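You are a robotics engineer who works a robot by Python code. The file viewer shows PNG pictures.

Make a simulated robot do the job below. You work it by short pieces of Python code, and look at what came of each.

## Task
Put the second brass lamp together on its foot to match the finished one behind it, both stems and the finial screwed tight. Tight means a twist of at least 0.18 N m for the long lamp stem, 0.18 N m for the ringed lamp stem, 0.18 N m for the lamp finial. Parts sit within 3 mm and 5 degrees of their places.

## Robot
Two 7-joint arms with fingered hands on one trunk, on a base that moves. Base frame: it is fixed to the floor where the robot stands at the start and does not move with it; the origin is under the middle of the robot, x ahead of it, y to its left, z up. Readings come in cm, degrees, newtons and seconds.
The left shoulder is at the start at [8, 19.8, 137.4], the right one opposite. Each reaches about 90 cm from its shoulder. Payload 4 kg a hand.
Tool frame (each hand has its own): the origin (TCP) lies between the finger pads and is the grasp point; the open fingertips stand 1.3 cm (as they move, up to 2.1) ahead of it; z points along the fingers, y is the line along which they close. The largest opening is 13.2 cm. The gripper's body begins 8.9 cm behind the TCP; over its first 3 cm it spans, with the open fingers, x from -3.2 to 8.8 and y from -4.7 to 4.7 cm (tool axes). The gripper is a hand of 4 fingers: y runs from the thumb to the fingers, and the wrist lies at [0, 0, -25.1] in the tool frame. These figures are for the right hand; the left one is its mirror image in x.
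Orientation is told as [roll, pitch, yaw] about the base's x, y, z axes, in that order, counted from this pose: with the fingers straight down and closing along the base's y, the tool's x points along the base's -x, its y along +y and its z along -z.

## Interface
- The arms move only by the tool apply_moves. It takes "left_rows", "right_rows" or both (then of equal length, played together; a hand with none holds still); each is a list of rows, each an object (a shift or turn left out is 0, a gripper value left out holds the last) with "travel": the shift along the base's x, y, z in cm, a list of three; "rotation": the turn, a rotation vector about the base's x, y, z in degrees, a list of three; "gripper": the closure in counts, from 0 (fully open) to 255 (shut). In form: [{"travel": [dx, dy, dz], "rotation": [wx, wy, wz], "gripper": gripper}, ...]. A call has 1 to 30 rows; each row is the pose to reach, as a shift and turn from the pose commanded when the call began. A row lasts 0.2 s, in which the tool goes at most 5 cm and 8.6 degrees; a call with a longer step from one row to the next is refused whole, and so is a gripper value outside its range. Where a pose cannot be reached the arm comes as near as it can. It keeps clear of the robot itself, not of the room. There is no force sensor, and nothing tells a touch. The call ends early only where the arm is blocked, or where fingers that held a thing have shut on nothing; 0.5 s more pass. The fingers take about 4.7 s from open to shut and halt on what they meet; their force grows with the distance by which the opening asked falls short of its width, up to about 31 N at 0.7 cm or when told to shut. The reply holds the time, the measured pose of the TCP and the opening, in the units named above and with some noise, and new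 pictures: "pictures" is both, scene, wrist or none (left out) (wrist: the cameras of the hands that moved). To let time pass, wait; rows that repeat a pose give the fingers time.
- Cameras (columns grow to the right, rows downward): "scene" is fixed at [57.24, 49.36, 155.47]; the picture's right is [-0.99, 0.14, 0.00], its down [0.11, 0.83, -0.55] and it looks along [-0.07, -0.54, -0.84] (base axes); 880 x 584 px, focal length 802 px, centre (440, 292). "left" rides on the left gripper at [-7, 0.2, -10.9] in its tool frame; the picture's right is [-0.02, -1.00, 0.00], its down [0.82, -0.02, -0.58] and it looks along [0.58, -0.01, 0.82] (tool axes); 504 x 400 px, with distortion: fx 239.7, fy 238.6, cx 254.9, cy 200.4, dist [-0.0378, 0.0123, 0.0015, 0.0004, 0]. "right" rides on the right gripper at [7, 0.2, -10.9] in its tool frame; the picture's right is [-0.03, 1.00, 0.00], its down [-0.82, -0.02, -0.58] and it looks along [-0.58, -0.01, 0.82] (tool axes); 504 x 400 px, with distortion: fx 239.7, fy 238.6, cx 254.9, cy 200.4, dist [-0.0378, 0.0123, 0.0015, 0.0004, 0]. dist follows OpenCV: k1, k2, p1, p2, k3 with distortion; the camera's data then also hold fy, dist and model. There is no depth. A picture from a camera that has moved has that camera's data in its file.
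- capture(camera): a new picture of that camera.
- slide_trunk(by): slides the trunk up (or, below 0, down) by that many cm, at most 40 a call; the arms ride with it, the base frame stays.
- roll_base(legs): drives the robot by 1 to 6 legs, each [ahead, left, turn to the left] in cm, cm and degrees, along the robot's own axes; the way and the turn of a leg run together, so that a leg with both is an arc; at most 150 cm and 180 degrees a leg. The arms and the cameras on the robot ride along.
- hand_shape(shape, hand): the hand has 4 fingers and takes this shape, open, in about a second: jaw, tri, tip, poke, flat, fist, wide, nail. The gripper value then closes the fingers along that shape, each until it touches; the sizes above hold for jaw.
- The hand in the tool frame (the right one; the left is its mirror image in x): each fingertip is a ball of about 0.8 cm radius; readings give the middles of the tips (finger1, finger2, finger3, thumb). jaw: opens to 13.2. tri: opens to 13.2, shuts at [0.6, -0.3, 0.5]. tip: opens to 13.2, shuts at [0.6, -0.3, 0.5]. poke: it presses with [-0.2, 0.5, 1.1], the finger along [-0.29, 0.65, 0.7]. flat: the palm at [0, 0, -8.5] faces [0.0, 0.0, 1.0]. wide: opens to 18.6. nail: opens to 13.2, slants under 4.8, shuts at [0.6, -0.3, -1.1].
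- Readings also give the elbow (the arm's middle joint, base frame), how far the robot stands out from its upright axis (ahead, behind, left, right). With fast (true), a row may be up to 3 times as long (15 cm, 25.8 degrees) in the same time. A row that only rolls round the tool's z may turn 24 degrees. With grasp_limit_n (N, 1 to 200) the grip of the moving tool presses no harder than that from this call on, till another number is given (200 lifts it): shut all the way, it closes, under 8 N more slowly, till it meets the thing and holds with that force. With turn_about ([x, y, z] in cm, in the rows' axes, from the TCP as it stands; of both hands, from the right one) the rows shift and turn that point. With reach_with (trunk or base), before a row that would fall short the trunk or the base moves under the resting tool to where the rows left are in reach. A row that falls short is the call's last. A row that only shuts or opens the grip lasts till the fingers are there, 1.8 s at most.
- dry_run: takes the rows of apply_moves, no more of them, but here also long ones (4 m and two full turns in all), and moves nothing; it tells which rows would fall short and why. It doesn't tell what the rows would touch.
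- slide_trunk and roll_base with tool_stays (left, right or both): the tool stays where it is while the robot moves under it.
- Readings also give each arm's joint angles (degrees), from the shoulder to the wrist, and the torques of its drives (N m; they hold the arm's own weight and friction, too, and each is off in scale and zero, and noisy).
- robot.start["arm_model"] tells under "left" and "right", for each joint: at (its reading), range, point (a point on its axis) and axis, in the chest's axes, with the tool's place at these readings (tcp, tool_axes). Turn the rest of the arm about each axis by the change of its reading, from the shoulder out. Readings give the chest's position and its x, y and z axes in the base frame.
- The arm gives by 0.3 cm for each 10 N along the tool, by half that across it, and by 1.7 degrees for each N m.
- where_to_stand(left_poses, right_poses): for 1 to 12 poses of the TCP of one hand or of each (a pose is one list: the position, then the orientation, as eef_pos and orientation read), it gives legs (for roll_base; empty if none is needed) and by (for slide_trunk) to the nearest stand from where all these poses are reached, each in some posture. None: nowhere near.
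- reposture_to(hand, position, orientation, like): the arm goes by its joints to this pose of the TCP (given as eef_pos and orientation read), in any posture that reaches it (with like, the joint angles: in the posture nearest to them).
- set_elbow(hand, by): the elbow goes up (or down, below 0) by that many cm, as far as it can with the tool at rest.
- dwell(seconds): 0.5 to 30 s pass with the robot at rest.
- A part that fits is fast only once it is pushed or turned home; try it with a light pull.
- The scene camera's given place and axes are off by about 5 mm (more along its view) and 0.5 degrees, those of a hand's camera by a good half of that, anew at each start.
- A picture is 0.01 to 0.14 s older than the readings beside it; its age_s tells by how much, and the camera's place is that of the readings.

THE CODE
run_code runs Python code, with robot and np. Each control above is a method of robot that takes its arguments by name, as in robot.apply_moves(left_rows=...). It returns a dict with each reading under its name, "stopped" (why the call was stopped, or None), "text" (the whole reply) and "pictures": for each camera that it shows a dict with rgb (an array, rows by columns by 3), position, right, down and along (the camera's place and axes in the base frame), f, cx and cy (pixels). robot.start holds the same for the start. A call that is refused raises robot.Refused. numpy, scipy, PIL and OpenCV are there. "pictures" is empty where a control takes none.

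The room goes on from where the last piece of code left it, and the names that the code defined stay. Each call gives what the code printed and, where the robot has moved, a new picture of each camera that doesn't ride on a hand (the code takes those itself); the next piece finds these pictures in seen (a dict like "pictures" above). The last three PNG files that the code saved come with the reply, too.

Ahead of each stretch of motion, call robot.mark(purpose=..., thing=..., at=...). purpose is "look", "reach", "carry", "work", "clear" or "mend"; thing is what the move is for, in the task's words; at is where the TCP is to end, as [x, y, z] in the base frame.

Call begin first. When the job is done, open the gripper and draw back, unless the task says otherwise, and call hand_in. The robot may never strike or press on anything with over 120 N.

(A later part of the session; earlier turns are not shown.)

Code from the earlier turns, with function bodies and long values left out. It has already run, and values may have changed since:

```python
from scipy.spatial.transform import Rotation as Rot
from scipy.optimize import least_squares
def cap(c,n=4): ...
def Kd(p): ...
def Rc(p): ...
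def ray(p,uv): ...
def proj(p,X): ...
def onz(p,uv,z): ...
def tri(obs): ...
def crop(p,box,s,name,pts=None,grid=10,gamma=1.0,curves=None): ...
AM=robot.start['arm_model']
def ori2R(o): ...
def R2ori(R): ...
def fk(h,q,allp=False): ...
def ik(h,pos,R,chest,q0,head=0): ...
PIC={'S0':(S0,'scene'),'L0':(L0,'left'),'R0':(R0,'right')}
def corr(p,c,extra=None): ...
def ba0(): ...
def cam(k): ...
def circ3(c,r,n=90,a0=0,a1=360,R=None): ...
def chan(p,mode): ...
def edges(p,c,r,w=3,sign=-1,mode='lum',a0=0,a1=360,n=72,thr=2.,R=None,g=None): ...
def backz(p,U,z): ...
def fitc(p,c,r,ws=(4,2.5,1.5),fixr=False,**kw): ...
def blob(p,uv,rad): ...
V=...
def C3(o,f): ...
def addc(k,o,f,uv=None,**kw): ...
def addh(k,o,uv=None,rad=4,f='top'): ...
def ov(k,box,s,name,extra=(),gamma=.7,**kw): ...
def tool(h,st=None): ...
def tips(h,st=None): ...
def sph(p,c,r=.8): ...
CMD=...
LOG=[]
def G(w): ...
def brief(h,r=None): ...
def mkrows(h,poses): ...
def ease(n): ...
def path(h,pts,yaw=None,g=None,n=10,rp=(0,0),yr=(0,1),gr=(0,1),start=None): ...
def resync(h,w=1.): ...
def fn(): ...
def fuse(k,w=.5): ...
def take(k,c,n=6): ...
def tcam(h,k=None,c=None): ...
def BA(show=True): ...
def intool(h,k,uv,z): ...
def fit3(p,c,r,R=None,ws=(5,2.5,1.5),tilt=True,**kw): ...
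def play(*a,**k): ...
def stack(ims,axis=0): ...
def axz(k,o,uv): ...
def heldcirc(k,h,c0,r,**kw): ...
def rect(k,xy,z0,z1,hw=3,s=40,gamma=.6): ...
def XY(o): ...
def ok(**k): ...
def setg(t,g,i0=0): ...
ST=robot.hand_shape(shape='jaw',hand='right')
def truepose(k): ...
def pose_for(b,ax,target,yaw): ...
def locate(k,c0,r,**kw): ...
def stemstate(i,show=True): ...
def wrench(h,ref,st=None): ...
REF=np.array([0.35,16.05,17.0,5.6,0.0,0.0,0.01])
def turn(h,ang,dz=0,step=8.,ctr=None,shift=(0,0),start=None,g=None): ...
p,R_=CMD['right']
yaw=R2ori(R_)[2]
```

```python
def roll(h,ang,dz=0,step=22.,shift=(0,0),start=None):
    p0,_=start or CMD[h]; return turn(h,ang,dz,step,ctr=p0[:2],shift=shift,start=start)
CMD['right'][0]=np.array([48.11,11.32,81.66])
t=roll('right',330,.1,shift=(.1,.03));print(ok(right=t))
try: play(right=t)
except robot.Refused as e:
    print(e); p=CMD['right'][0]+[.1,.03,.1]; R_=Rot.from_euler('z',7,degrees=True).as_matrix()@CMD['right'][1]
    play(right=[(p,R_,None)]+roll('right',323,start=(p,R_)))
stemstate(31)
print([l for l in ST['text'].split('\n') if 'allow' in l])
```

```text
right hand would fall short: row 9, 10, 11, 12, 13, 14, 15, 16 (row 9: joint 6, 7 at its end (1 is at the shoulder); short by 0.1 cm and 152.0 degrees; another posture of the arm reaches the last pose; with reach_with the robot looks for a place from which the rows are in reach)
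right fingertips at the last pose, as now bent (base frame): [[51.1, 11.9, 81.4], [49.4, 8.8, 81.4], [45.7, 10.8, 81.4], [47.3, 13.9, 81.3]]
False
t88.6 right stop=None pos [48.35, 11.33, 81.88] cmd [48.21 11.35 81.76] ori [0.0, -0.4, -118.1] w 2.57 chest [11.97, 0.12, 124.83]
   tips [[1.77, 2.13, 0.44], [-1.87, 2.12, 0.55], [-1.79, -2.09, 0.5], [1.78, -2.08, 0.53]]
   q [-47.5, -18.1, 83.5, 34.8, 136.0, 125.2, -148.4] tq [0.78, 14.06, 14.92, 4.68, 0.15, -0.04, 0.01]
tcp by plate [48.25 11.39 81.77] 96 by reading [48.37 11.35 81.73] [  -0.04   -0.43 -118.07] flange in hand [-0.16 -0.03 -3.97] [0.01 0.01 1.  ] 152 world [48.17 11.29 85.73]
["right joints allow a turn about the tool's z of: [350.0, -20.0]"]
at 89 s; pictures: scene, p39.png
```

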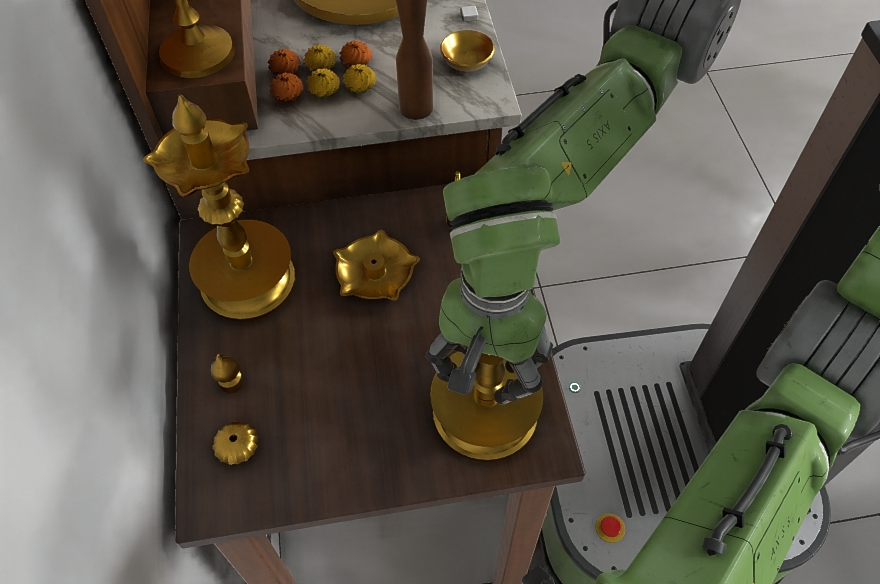

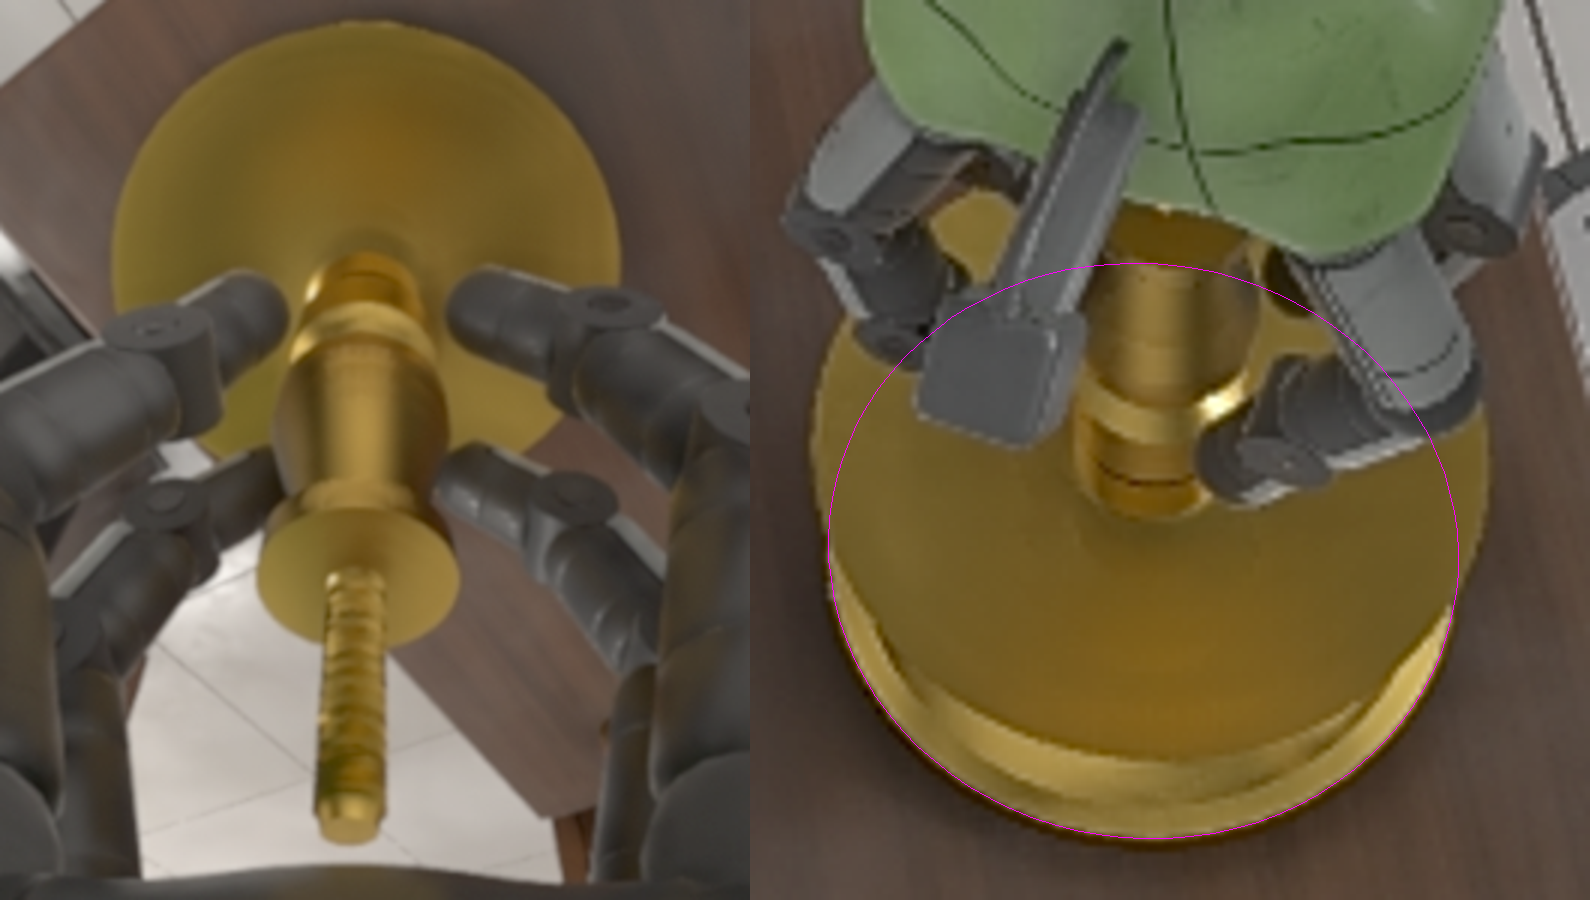

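```python
p=CMD['right'][0]+[-.07,-.07,0];R_=CMD['right'][1]
play(right=[(p,R_,G(2.2)),(p,R_,255)],grasp_limit_n=14)
stemstate(32,False)
play(right=roll('right',-165,-.17,step=14))
stemstate(33)
if ST['right_joint torques'][6]<.13:
    play(right=roll('right',-165,-.11,step=14,shift=(.06,.03)))
    stemstate(34)
```

```text
t90.3 right stop=None pos [48.26, 11.38, 81.67] cmd [48.14 11.28 81.76] ori [0.0, -0.4, -118.3] w 0.54 chest [12.08, 0.09, 124.86]
   tips [[1.83, 0.91, 0.33], [-1.78, 1.0, 0.47], [-1.85, -1.17, 0.5], [1.95, -0.45, 0.37]]
   q [-47.6, -18.3, 83.5, 35.0, 135.9, 125.2, -148.1] tq [-0.19, 14.67, 16.23, 5.19, 0.27, 0.25, 0.0]
tcp by plate [48.17 11.39 81.69] 107 by reading [48.2  11.4  81.65] [  -0.03   -0.44 -118.35] flange in hand [-0.12  0.04 -4.06] [0.01 0.01 1.  ] 151 world [48.16 11.3  85.74]
t93.3 right stop=None pos [48.16, 11.35, 81.69] cmd [48.14 11.28 81.59] ori [0.2, 0.1, 76.7] w 0.43 chest [11.91, 0.1, 124.86]
   tips [[1.81, 0.85, 0.45], [-1.83, 0.96, 0.47], [-1.82, -1.02, 0.45], [1.95, -0.45, 0.37]]
   q [-47.5, -9.1, 56.8, 62.7, 123.8, 143.1, 4.6] tq [2.37, 16.86, 15.83, 5.45, -0.91, -0.6, 0.02]
tcp by plate [48.23 11.39 81.61] 88 by reading [48.2  11.39 81.63] [ 0.17  0.08 76.69] flange in hand [-0.03  0.01 -4.07] [0. 0. 1.] 149 world [48.25 11.42 85.68]
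t96.2 right stop=None pos [48.41, 11.33, 81.49] cmd [48.2  11.31 81.48] ori [0.1, 0.1, -88.3] w 0.42 chest [11.89, 0.19, 125.14]
   tips [[1.7, 0.84, 0.31], [-1.83, 0.96, 0.47], [-1.82, -1.02, 0.45], [1.95, -0.45, 0.37]]
   q [-47.5, 5.9, 24.6, 87.3, 107.2, 162.4, 152.9] tq [0.16, 14.88, 11.19, 4.27, 0.24, 0.21, 0.01]
tcp by plate [48.22 11.32 81.51] 109 by reading [48.34 11.36 81.47] [  0.03   0.03 -88.33] flange in hand [-0.02 -0.04 -4.12] [0.01 0.01 1.  ] 143 world [48.18 11.3  85.64]
at 96 s; pictures: scene, p40.png, p41.png
```

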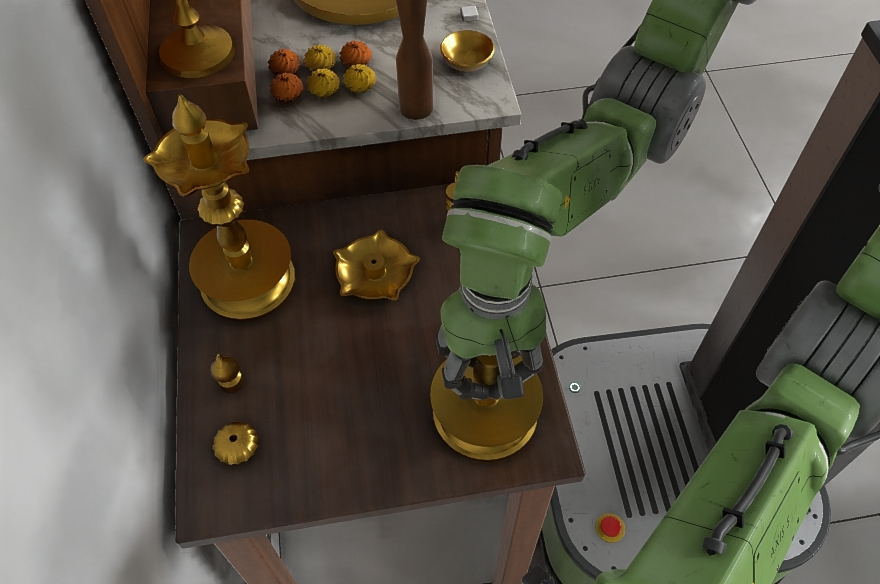

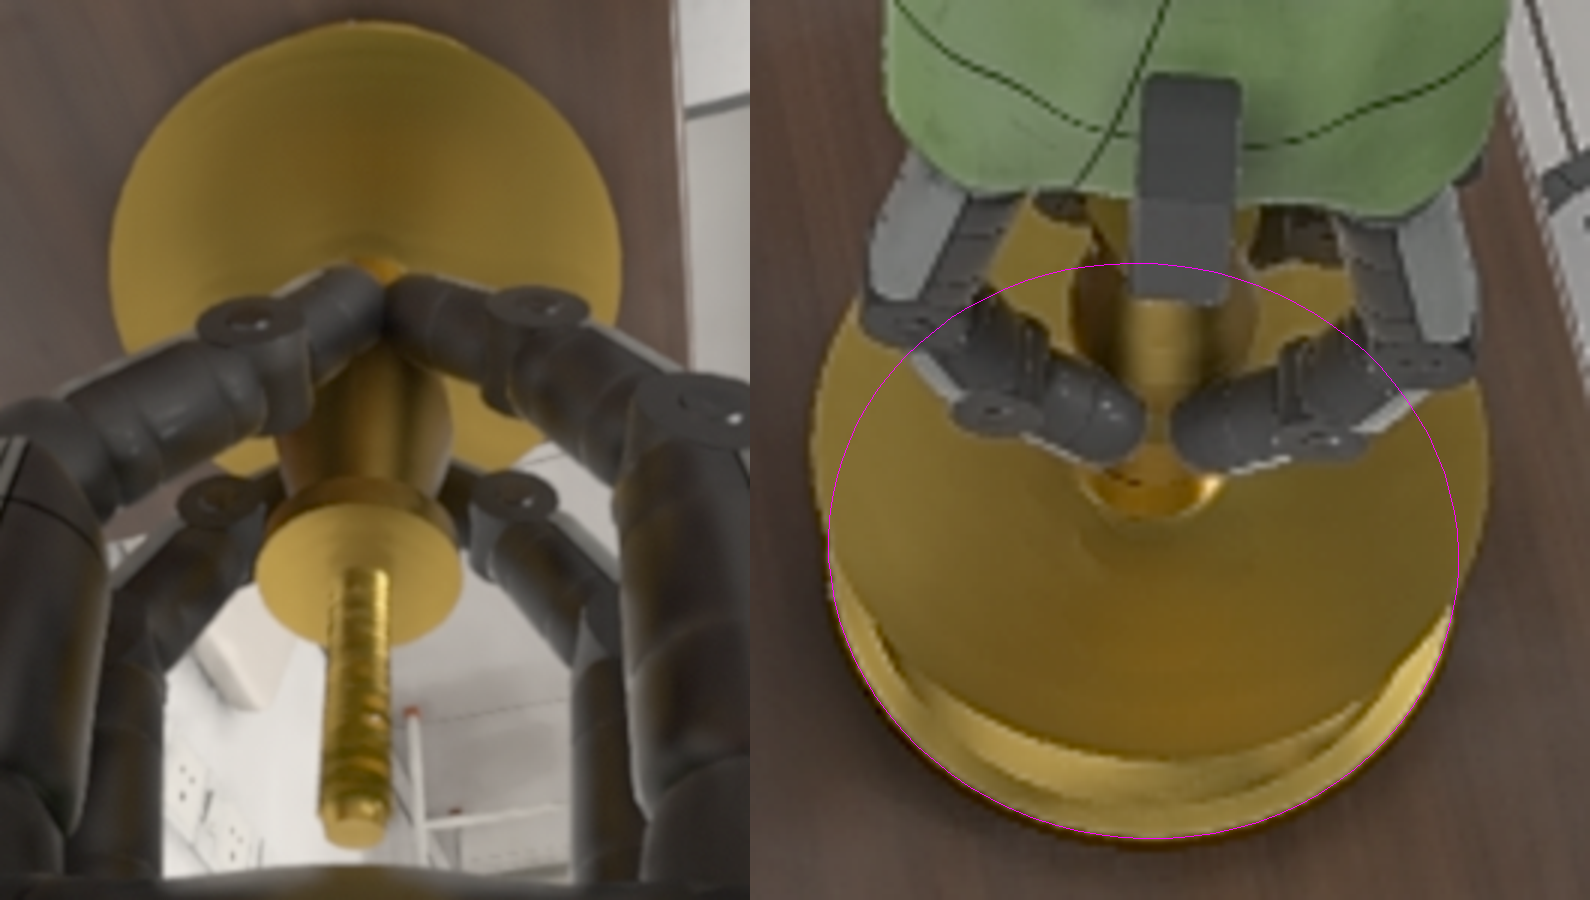

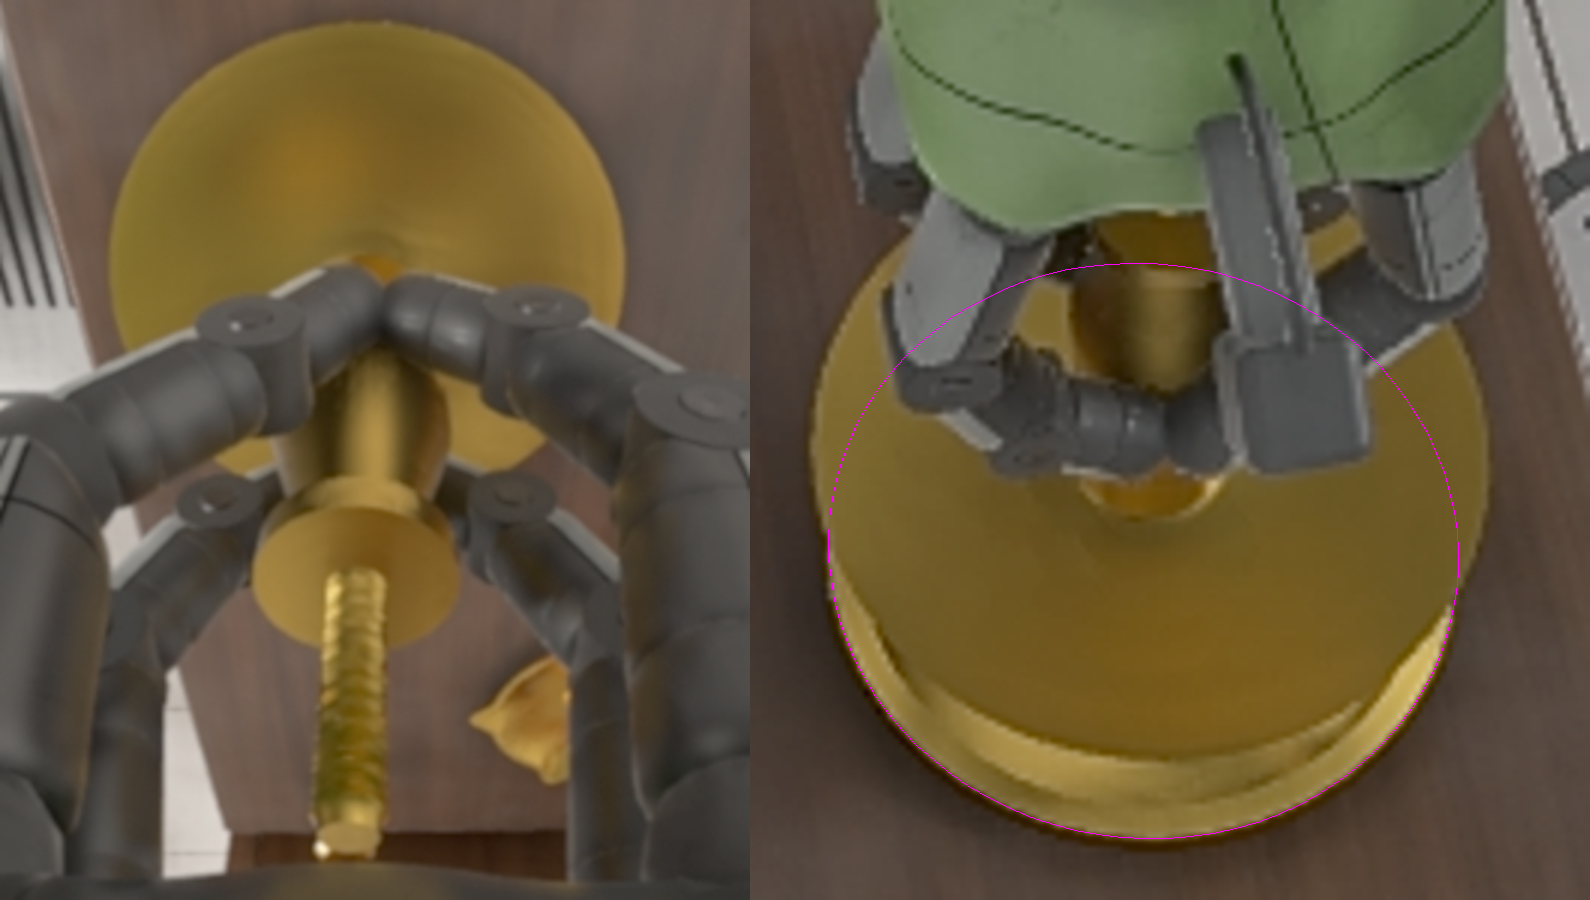

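```python
import io,contextlib
IDX=[35]
def nx(): IDX[0]+=1; return IDX[0]
def tq(h): return ST[h+'_joint torques']
def q1(h,*a,**k):
    r=play(*a,quiet=True,**k); print('  ',ST['time_s'],'yaw',ST[h+'_orientation'][2],'q7',ST[h+'_joint angles'][6],'tq',tq(h),'w',ST[h+'_gripper_width'],[t[1] for t in ST[h+'_fingertips']])
    assert r['stopped'] is None and 'out of reach' not in r['text'],r['text']
def rewind(h,ang=330,dz=.12,w=2.6):
    p,R_=CMD[h]; q1(h,**{h:[(p,R_,G(w))]+roll(h,ang,dz)})
def regrip(h,f,lim=14):
    p,R_=CMD[h]; d=R_@[f[0],f[1],0]; d[2]=0; p=p+np.clip(.6*d,-.12,.12)
    q1(h,**{h:[(p,R_,G(2.2)),(p,R_,255)]},grasp_limit_n=lim)
def stroke():
    rewind('right');stemstate(nx(),False);regrip('right',stemstate.f)
    for j in range(2):
        q1('right',right=roll('right',-165,-.14 if j==0 else -.08,step=16,shift=(.03,.02)))
        if tq('right')[6]>.12: return True
    return False
for i in range(2):
    if stroke(): break
stemstate(nx())
```

```text
100.7 yaw -117.9 q7 -149.8 tq [-0.06, 13.57, 14.85, 4.41, 0.03, 0.1, 0.03] w 2.55 [2.08, 2.08, -2.14, -2.14]
tcp by plate [48.17 11.35 81.61] 101 by reading [48.28 11.36 81.6 ] [  -0.02   -0.21 -117.92] flange in hand [-0.07  0.01 -3.97] [0.   0.01 1.  ] 152 world [48.16 11.29 85.59]

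   102.8 yaw -118.2 q7 -149.5 tq [-0.96, 15.08, 17.01, 5.33, 0.69, 0.38, -0.02] w 0.82 [0.77, 0.9, -1.1, -0.93]

   106.2 yaw 76.6 q7 4.7 tq [2.05, 18.62, 14.56, 6.64, -1.31, -0.49, -0.08] w 0.73 [0.74, 0.9, -0.99, -0.91]

   109.1 yaw -88.3 q7 155.6 tq [0.29, 16.77, 13.08, 4.49, -0.04, -0.05, -0.01] w 0.71 [0.74, 0.77, -0.99, -0.91]

   114.2 yaw -118.2 q7 -147.3 tq [0.48, 12.42, 13.93, 5.03, 0.04, 0.08, -0.01] w 2.62 [2.13, 2.06, -2.07, -2.15]
tcp by plate [48.24 11.41 81.51] 95 by reading [48.33 11.29 81.59] [  -0.26   -0.16 -118.12] flange in hand [-0.14 -0.03 -3.94] [0.   0.01 1.  ] 151 world [48.17 11.3  85.45]

   117.1 yaw -118.2 q7 -147.2 tq [0.07, 17.65, 19.09, 6.25, 0.18, -0.31, -0.02] w 0.83 [0.98, 0.63, -0.77, -1.23]

   119.9 yaw 77.2 q7 6.7 tq [3.17, 17.84, 18.25, 6.23, -1.83, -0.74, 0.0] w 0.79 [1.05, 0.63, -0.73, -1.03]

   122.7 yaw -88.3 q7 154.4 tq [-0.97, 18.47, 15.81, 5.61, 0.63, 0.35, -0.01] w 0.73 [1.05, 0.63, -0.82, -1.06]
tcp by plate [48.23 11.25 81.25] 109 by reading [48.3  11.13 81.3 ] [ -0.24  -0.36 -88.3 ] flange in hand [ 0.04 -0.06 -4.12] [0.01 0.01 1.  ] 144 world [48.19 11.32 85.36]
at 123 s; pictures: scene, p42.png
```

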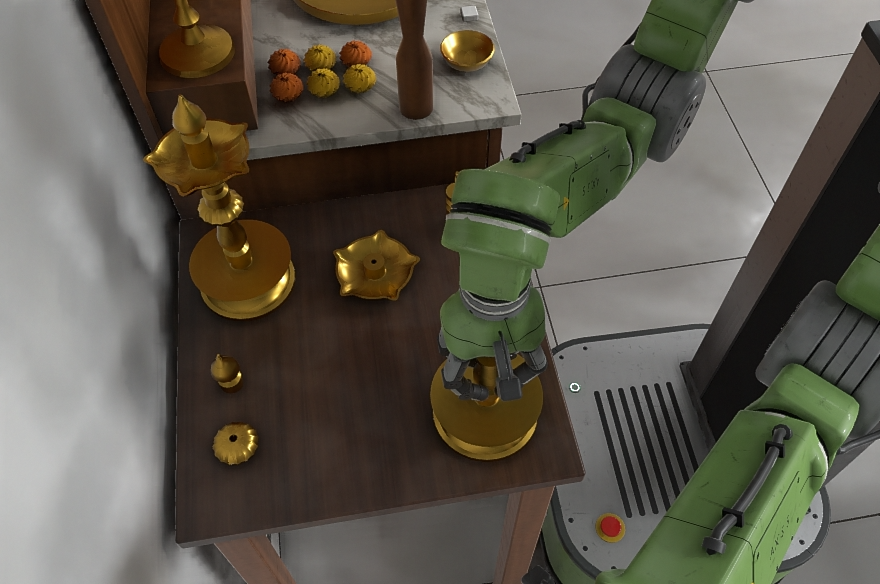

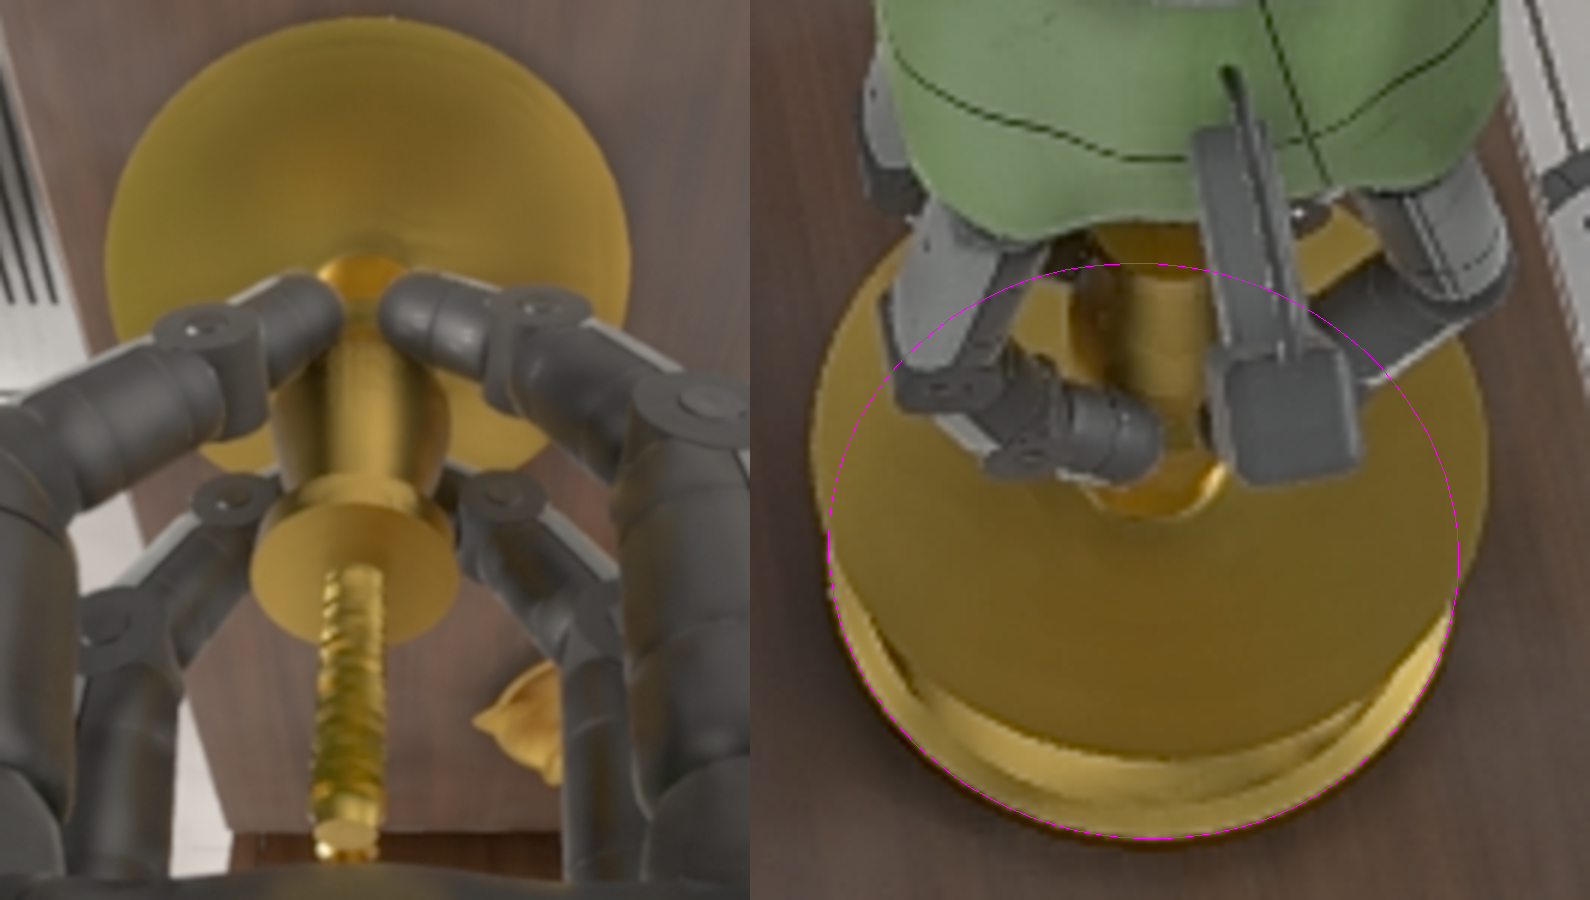

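```python
def gfeat(h,st):
    P_,RR,pts,axs=fk(h,st[h+'_joint angles'],True); g=np.array([0,0,1.])
    return P_,RR,pts,axs
def gravfit(h,sts):
    A=[];y=[]
    for st in sts: A.append(gravA(h,st)); y.append(st[h+'_joint torques'])
    A=np.concatenate(A);y=np.concatenate(y); W=np.tile(1/SG,len(sts))
    pr=np.diag(np.r_[np.ones(5)/30,np.ones(2)/10,1/SG])
    x=np.linalg.lstsq(np.r_[A*W[:,None],pr],np.r_[y*W,np.zeros(14)],rcond=None)[0]; print(h,x,(y-A@x).reshape(-1,7).std(0)); return x
def gravA(h,st):
    P_,RR,pts,axs=fk(h,st[h+'_joint angles'],True); up=np.array([0,0,1.]); cols=[]
    for X,last in[(pts[2],1),(pts[3],2),(pts[5],3),(P_,6),(pts[5]+axs[5]*5*(1 if h=='right' else -1),4)]:
        cols.append([np.cross(axs[i],X-pts[i])@up/100 if i<=last else 0 for i in range(7)])
    for j in(0,1): cols.append([np.cross(axs[i],RR[:,j])@up/100 for i in range(7)])
    return np.c_[np.array(cols).T,np.eye(7)]
SG=np.array([.3,.45,.4,.25,.07,.07,.04])
GM={}
def uniq(L): return list({s['time_s']:s for s in L}.values())
GM['right']=gravfit('right',uniq([robot.start]+[s for s in LOG if s['right_gripper_width']>2]))
GM['left']=gravfit('left',uniq([robot.start]+[s for s in LOG if s['left_gripper_width']>11 or 3<s['left_gripper_width']<5]))
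def force(h,st=None):
    st=st or ST; P_,RR,pts,axs=fk(h,st[h+'_joint angles'],True)
    J=np.c_[np.cross(axs,P_-pts)/100,-axs[:,2]]; d=np.array(st[h+'_joint torques'])-gravA(h,st)@GM[h]
    return np.linalg.lstsq(J/SG[:,None],d/SG,rcond=None)[0]
for s in LOG:
    if s['time_s']>65:
        F=force('right',s); R_=ori2R(s['right_orientation']); print(s['time_s'],s['right_orientation'][2],s['right_gripper_width'],'F',F,'tool',(R_.T@F[:3])[:2])
```

```text
right [ 7.03 47.14 14.08  1.93  0.45  1.82 -1.93  0.34  1.22 -0.29 -0.2   0.05  0.03 -0.  ] [0.31 0.44 0.41 0.14 0.05 0.04 0.03]
left [14.17 22.06 11.1   9.09 -0.81 -4.29  3.21 -0.17 -0.13  0.11  0.    0.05  0.07 -0.08] [0.17 0.31 0.21 0.21 0.03 0.04 0.04]
66.0 90.2 3.58 F [-0.23 -0.58  0.75 -0.  ] tool [0.58 0.23]
68.1 90.1 3.58 F [0.36 0.28 0.07 0.04] tool [-0.28 -0.37]
69.9 90.1 0.73 F [-0.59  0.68  2.85 -0.02] tool [-0.69  0.58]
71.2 90.1 0.67 F [-0.3  -0.44  4.84 -0.  ] tool [0.43 0.29]
76.0 90.1 0.67 F [ 0.19 -0.04  4.53 -0.03] tool [ 0.   -0.26]
77.8 90.1 0.68 F [ 2.24 -0.5   4.23  0.02] tool [ 0.47 -2.28]
80.8 -0.3 0.66 F [-0.55 -5.36  1.33  0.02] tool [ 0.5  -5.38]
83.6 -88.3 0.66 F [-0.74  2.66 -2.04  0.07] tool [ 2.71 -0.63]
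85.0 -88.1 2.57 F [ 1.35  1.99 -0.68  0.04] tool [1.94 1.42]
88.6 -118.1 2.57 F [ 0.43  0.68 -0.84  0.02] tool [0.8  0.06]
90.3 -118.3 0.54 F [-0.95  0.23  2.16  0.  ] tool [-0.26 -0.95]
93.3 76.7 0.43 F [ 2.72 -2.87  4.38  0.04] tool [ 2.18 -3.29]
96.2 -88.3 0.42 F [-0.11  1.11 -1.24  0.02] tool [ 1.11 -0.08]
100.7 -117.9 2.55 F [-0.17 -0.19 -0.55  0.03] tool [-0.25 -0.06]
102.8 -118.2 0.82 F [-1.7   1.91  2.8  -0.02] tool [ 0.86 -2.4 ]
106.2 76.6 0.73 F [ 1.78 -5.89  8.21 -0.06] tool [ 5.33 -3.07]
109.1 -88.3 0.71 F [1.55 1.53 0.66 0.01] tool [1.48 1.6 ]
114.2 -118.2 2.62 F [-0.14 -0.43 -1.09 -0.01] tool [-0.45  0.08]
117.1 -118.2 0.83 F [ 1.43  2.15  5.18 -0.02] tool [2.54 0.22]
119.9 77.2 0.79 F [ 2.82 -8.09 10.66  0.01] tool [ 7.24 -4.54]
122.7 -88.3 0.73 F [1.09 5.3  3.89 0.01] tool [5.24 1.22]
at 123 s; pictures: none, as the robot has not moved
```

```python
def seg(h,ang,pitch=.125,step=14,Fz=-2,kl=.012,kz=.025):
    F=force(h); sh=np.clip(-kl*F[:2],-.1,.1); dz=np.clip(-kz*(F[2]-Fz),-.2,.15)+pitch*ang/360
    r=play(**{h:roll(h,ang,dz,step=step,shift=sh)},quiet=True); F=force(h)
    print(f"   t{ST['time_s']} yaw {ST[h+'_orientation'][2]} (cmd {R2ori(CMD[h][1])[2]:.1f}) q7 {ST[h+'_joint angles'][6]} F {F} t7 {tq(h)[6]} tips {[t[1] for t in ST[h+'_fingertips']]}")
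    assert r['stopped'] is None and 'out of reach' not in r['text'],r['text']
    return F[3]
rewind('right');stemstate(nx(),False);regrip('right',stemstate.f,14);print(force('right'))
for a in (110,60,40,40,40,40):
    if seg('right',-a)>.11: break
stemstate(nx())
```

```text
128.2 yaw -118.2 q7 -147.6 tq [-0.02, 13.77, 15.05, 4.87, 0.15, -0.07, 0.02] w 2.76 [2.1, 2.13, -2.08, -2.15]
tcp by plate [48.32 11.33 81.45] 97 by reading [48.38 11.27 81.42] [  -0.06   -0.35 -118.24] flange in hand [-0.14 -0.11 -3.86] [0.01 0.01 1.  ] 155 world [48.17 11.28 85.31]

   131.0 yaw -118.4 q7 -147.5 tq [-0.77, 16.2, 17.54, 5.67, 0.69, -0.01, 0.03] w 0.79 [1.14, 0.74, -0.79, -1.26]
[0.03 3.77 2.24 0.03]

   t133.3 yaw 132.2 (cmd 132.0) q7 -44.0 F [ 3.32 -4.63  4.24  0.  ] t7 0.0 tips [1.02, 0.62, -0.79, -1.13]

   t135.0 yaw 72.1 (cmd 72.0) q7 11.7 F [ 1.01 -6.94  2.07  0.04] t7 0.04 tips [1.02, 0.66, -0.79, -1.13]

   t136.3 yaw 31.9 (cmd 32.0) q7 48.5 F [-1.14 -2.58 -2.86 -0.05] t7 -0.05 tips [1.02, 0.66, -0.79, -1.13]

   t137.6 yaw -8.2 (cmd -8.0) q7 84.7 F [-2.49  2.05 -1.69 -0.02] t7 -0.01 tips [1.02, 0.65, -0.79, -1.13]

   t138.8 yaw -48.0 (cmd -48.0) q7 120.3 F [-1.73  4.04 -3.39  0.09] t7 0.09 tips [1.02, 0.65, -0.71, -1.13]

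   t139.9 yaw -87.4 (cmd -88.0) q7 155.7 F [ 0.47  6.31 -3.7   0.39] t7 0.39 tips [0.83, 0.6, -0.58, -1.19]
tcp by plate [48.22 11.27 81.09] 110 by reading [48.24 11.23 81.11] [  0.17  -0.29 -87.39] flange in hand [ 0.05 -0.02 -4.16] [0.01 0.   1.  ] 140 world [48.18 11.34 85.26]
at 140 s; pictures: scene, p43.png
```

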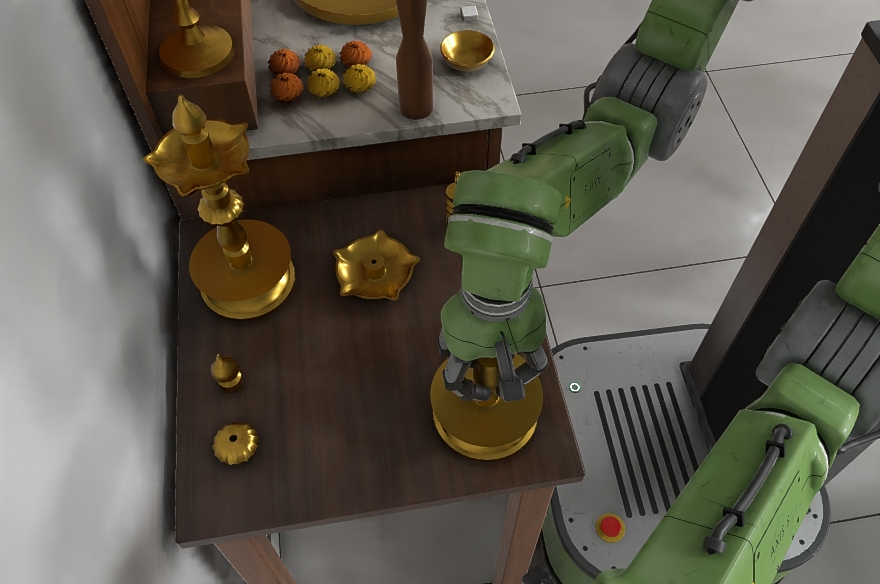

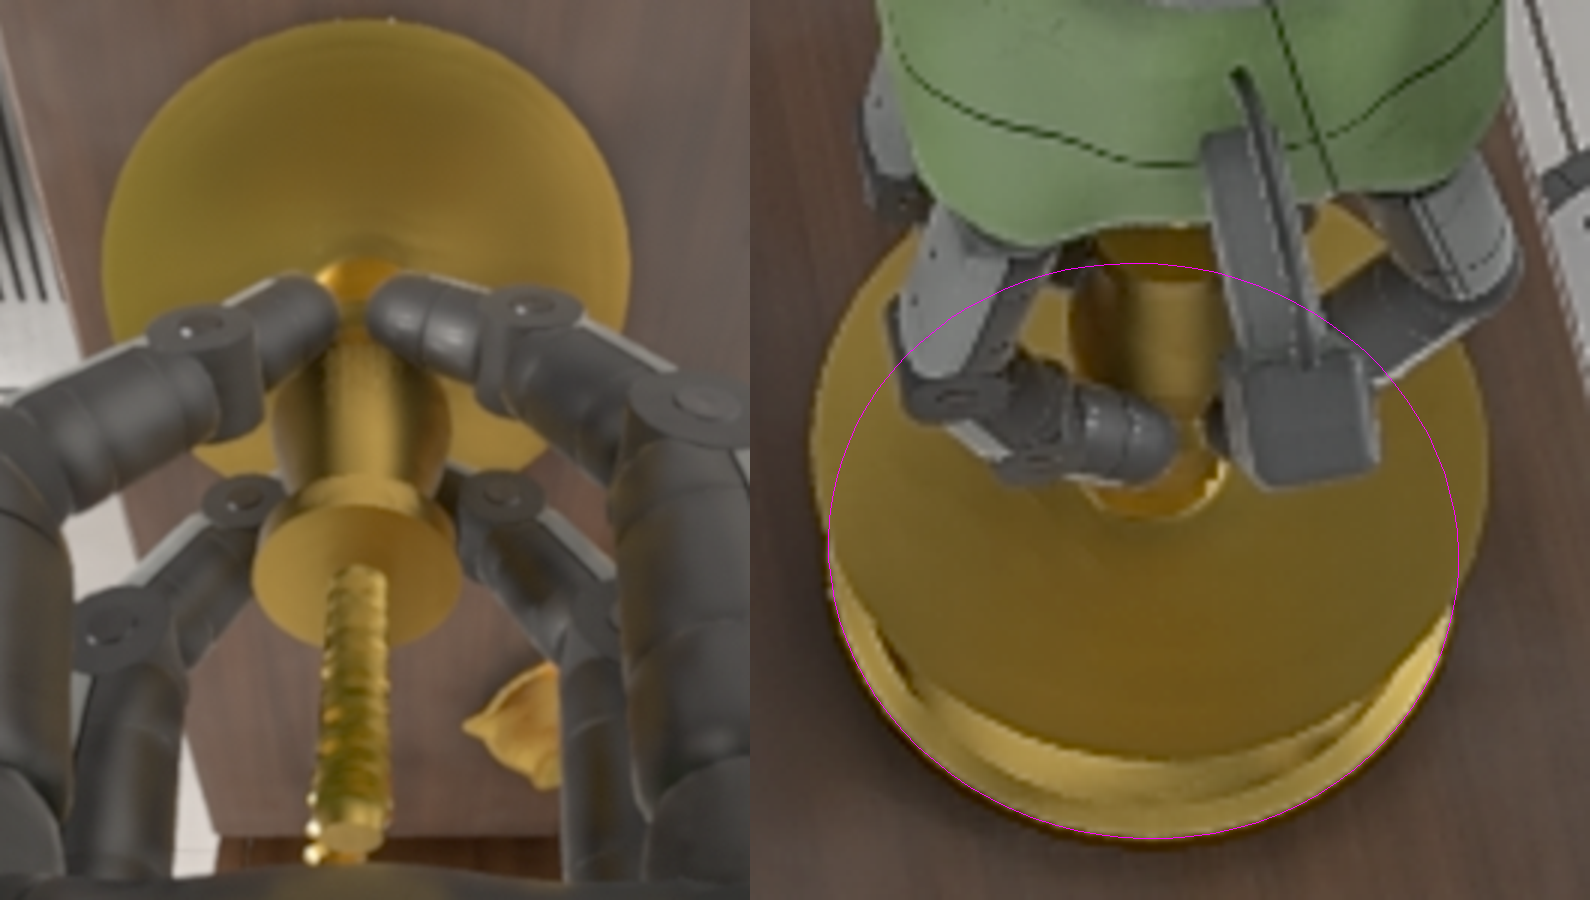

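```python
print('wall/floor',onz(cam('R0'),(480,150),0),onz(cam('R0'),(500,149),0))
print('table far',onz(cam('S0'),(180,219),71.9),onz(cam('S0'),(176,541),71.9))
print('slab far',onz(cam('R0'),(205,305),82.3),onz(cam('R1'),(199,276),82.3))
def armpts(h,st=None,q=None):
    st=st or ST; P_,RR,pts,axs=fk(h,st[h+'_joint angles'] if q is None else q,True); return pts+st['chest position'],axs,P_+st['chest position']
def ring(c,a,r):
    a=a/np.linalg.norm(a); u=np.cross(a,[.1,.2,.9]);u/=np.linalg.norm(u); return circ3(c,r,40,R=np.c_[u,np.cross(a,u),a])
ims=[]
for k,h,box in[('S2','left',(400,260,620,480)),('S22','right',(420,0,640,220))]:
    pts,axs,_=armpts(h,PIC[k][0]['st']); a=axs[5]*np.sign(axs[5][2]); print(k,a)
    ims.append(ov(k,box,4,None,grid=0,extra=[ring(pts[5]+a*d,a,4.3) for d in(0,3,6)]+[ring(pts[3]+(pts[5]-pts[3])*.5,axs[4],4.5)]))
stack(ims,1)
stack([ov('R1',(0,0,200,400),3,None,grid=20),ov('R0',(0,0,200,400),3,None,grid=20),ov('R8',(0,0,200,400),3,None,grid=20)],1)
```

```text
wall/floor [ 80.07 104.25   0.  ] [ 79.62 114.36  -0.  ]
table far [ 83.31 -21.47  71.9 ] [81.76 21.2  71.9 ]
slab far [ 81.25 -22.4   82.3 ] [ 82.42 -22.15  82.3 ]
S2 [-0.7  -0.52  0.5 ]
S22 [-0.25 -0.83  0.5 ]
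at 140 s; pictures: p44.png, p45.png
```

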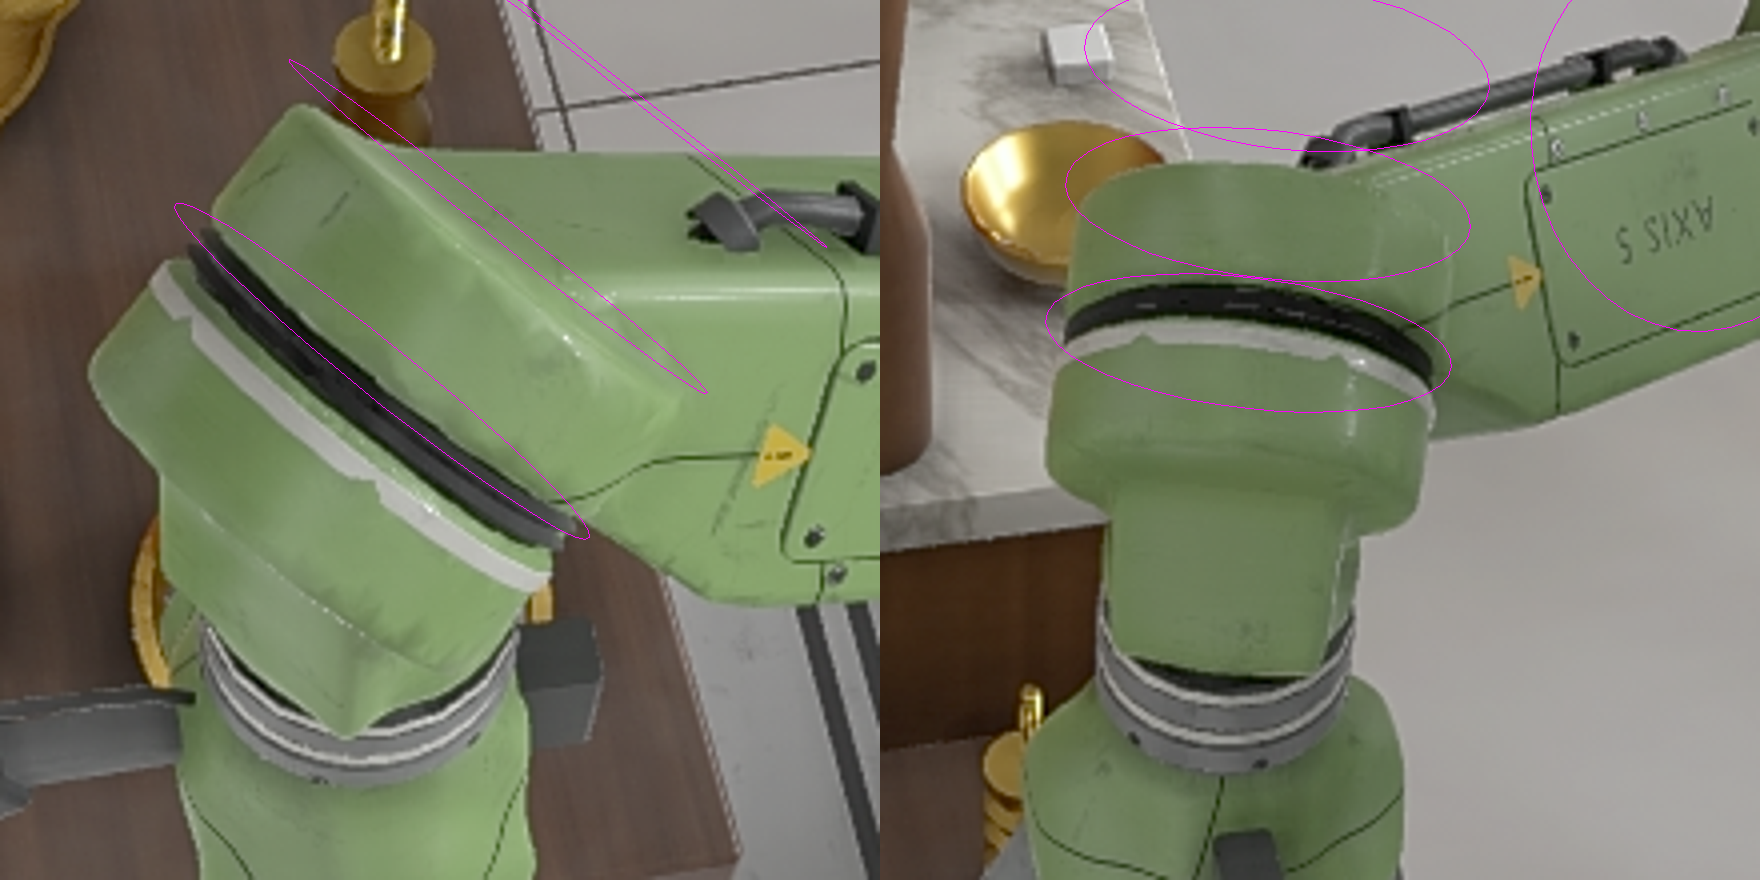

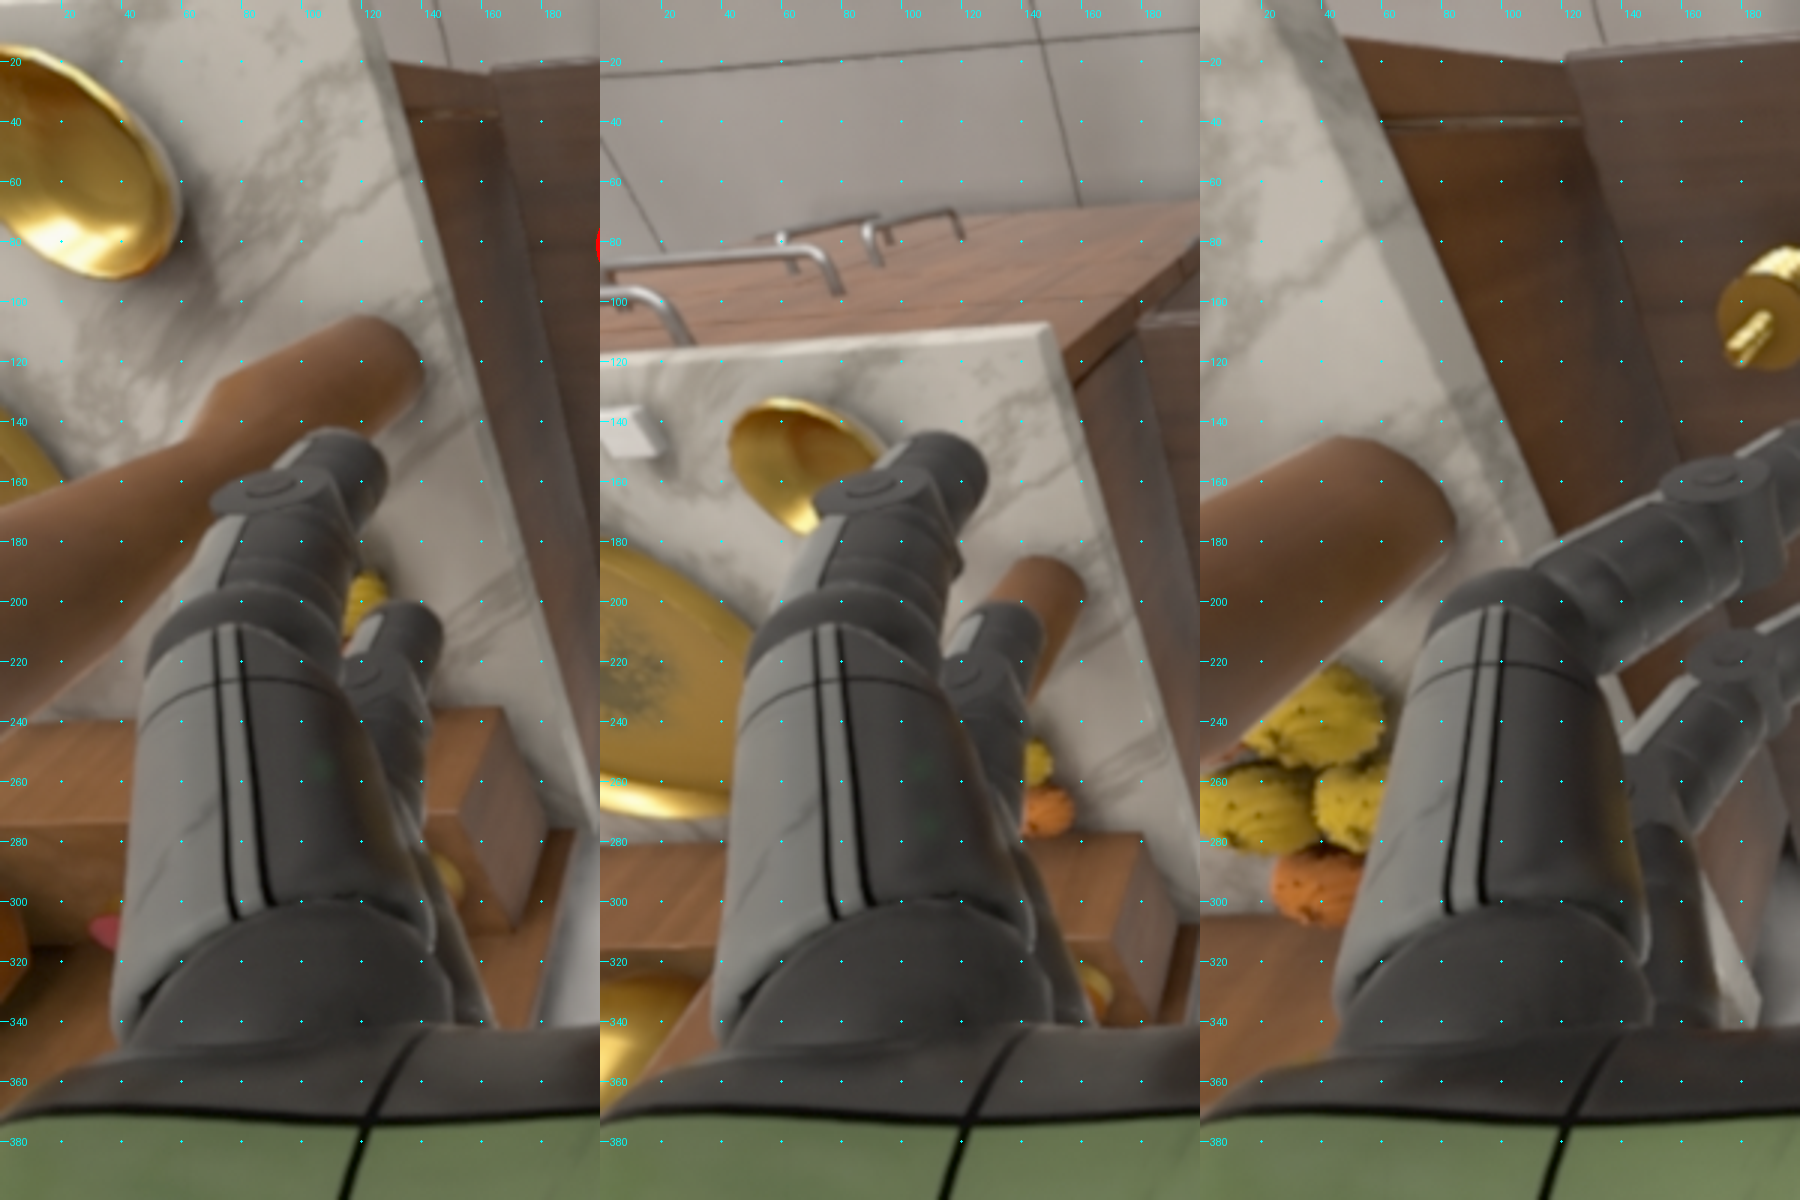

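```python
def segd(a,b,P_):
    t=np.clip((P_-a)@(b-a)/((b-a)@(b-a)),0,1); return np.linalg.norm(a+t[:,None]*(b-a)-P_,axis=1).min()
def lamp_pts(top,bowl=False,xy=None):
    xy=XY('foot') if xy is None else xy
    P_=[np.r_[xy,z] for z in np.arange(78,top,1)]+[np.r_[xy,top]]
    if bowl: P_+=list(circ3(np.r_[xy,95],5.5,24))
    return np.array(P_)
def clear(h,tcp,chest,OB):
    """clearance of the arm to points OB for each feasible elbow posture"""
    m=AM[h]; out=[]; W=np.array(tcp)+[0,0,25.1]-chest; sh=np.array(m['point'][1]); az=np.degrees(np.arctan2(*(W-sh)[1::-1]))*(1 if h=='left' else -1)
    x0=[0,70]
    for j3 in range(0,96,15):
        f=lambda x:(fk(h,[az,x[0],j3,x[1],0,0,0],True)[2][5]-W)
        s=least_squares(f,x0,bounds=([-66,2],[124,147]))
        if np.linalg.norm(s.fun)>.5: continue
        pts=fk(h,[az,s.x[0],j3,s.x[1],0,0,0],True)[2]+chest; d=pts[5]-pts[4]
        if d[2]/np.linalg.norm(d)>.5: continue
        out.append((j3,round(float(min(segd(pts[2],pts[3],OB)-5.5,segd(pts[3],pts[4],OB)-4.5,segd(pts[4],pts[5],OB)-4)),1)))
    return out
for cz in(125,):
  ch=np.array([12,0,cz])
  for tcp in[(75.6,11.7,73.6),(75.6,11.7,82),(70,15,82),(66,22,82)]: print('knob',cz,tcp,clear('left',tcp,ch,lamp_pts(88.7)))
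  for tcp in[(76.2,3.7,75.5),(76.2,3.7,85),(76.2,3.7,95),(75,15,85),(72,25,85)]: print('fin',cz,tcp,clear('left',tcp,ch,lamp_pts(97,True)))
```

```text
knob 125 (75.6, 11.7, 73.6) [(0, 8.6), (15, 9.6), (30, 12.3)]
knob 125 (75.6, 11.7, 82) [(0, 10.1), (15, 11.0), (30, 12.5), (45, 14.9)]
knob 125 (70, 15, 82) [(0, 7.1), (15, 7.7), (30, 8.6), (45, 9.9), (60, 11.7), (75, 14.6)]
knob 125 (66, 22, 82) [(0, 8.6), (15, 8.9), (30, 9.5), (45, 10.5), (60, 11.8), (75, 13.7), (90, 16.4)]
fin 125 (76.2, 3.7, 75.5) [(0, 3.5), (15, 5.3)]
fin 125 (76.2, 3.7, 85) [(0, 3.9), (15, 5.1), (30, 7.5), (45, 11.4)]
fin 125 (76.2, 3.7, 95) [(0, 6.7), (15, 7.7), (30, 9.6), (45, 12.8)]
fin 125 (75, 15, 85) [(0, 2.5), (15, 3.4), (30, 5.1), (45, 7.3), (60, 10.5)]
fin 125 (72, 25, 85) [(0, 3.0), (15, 3.6), (30, 4.8), (45, 6.6), (60, 8.7)]
at 140 s; pictures: none, as the robot has not moved
```

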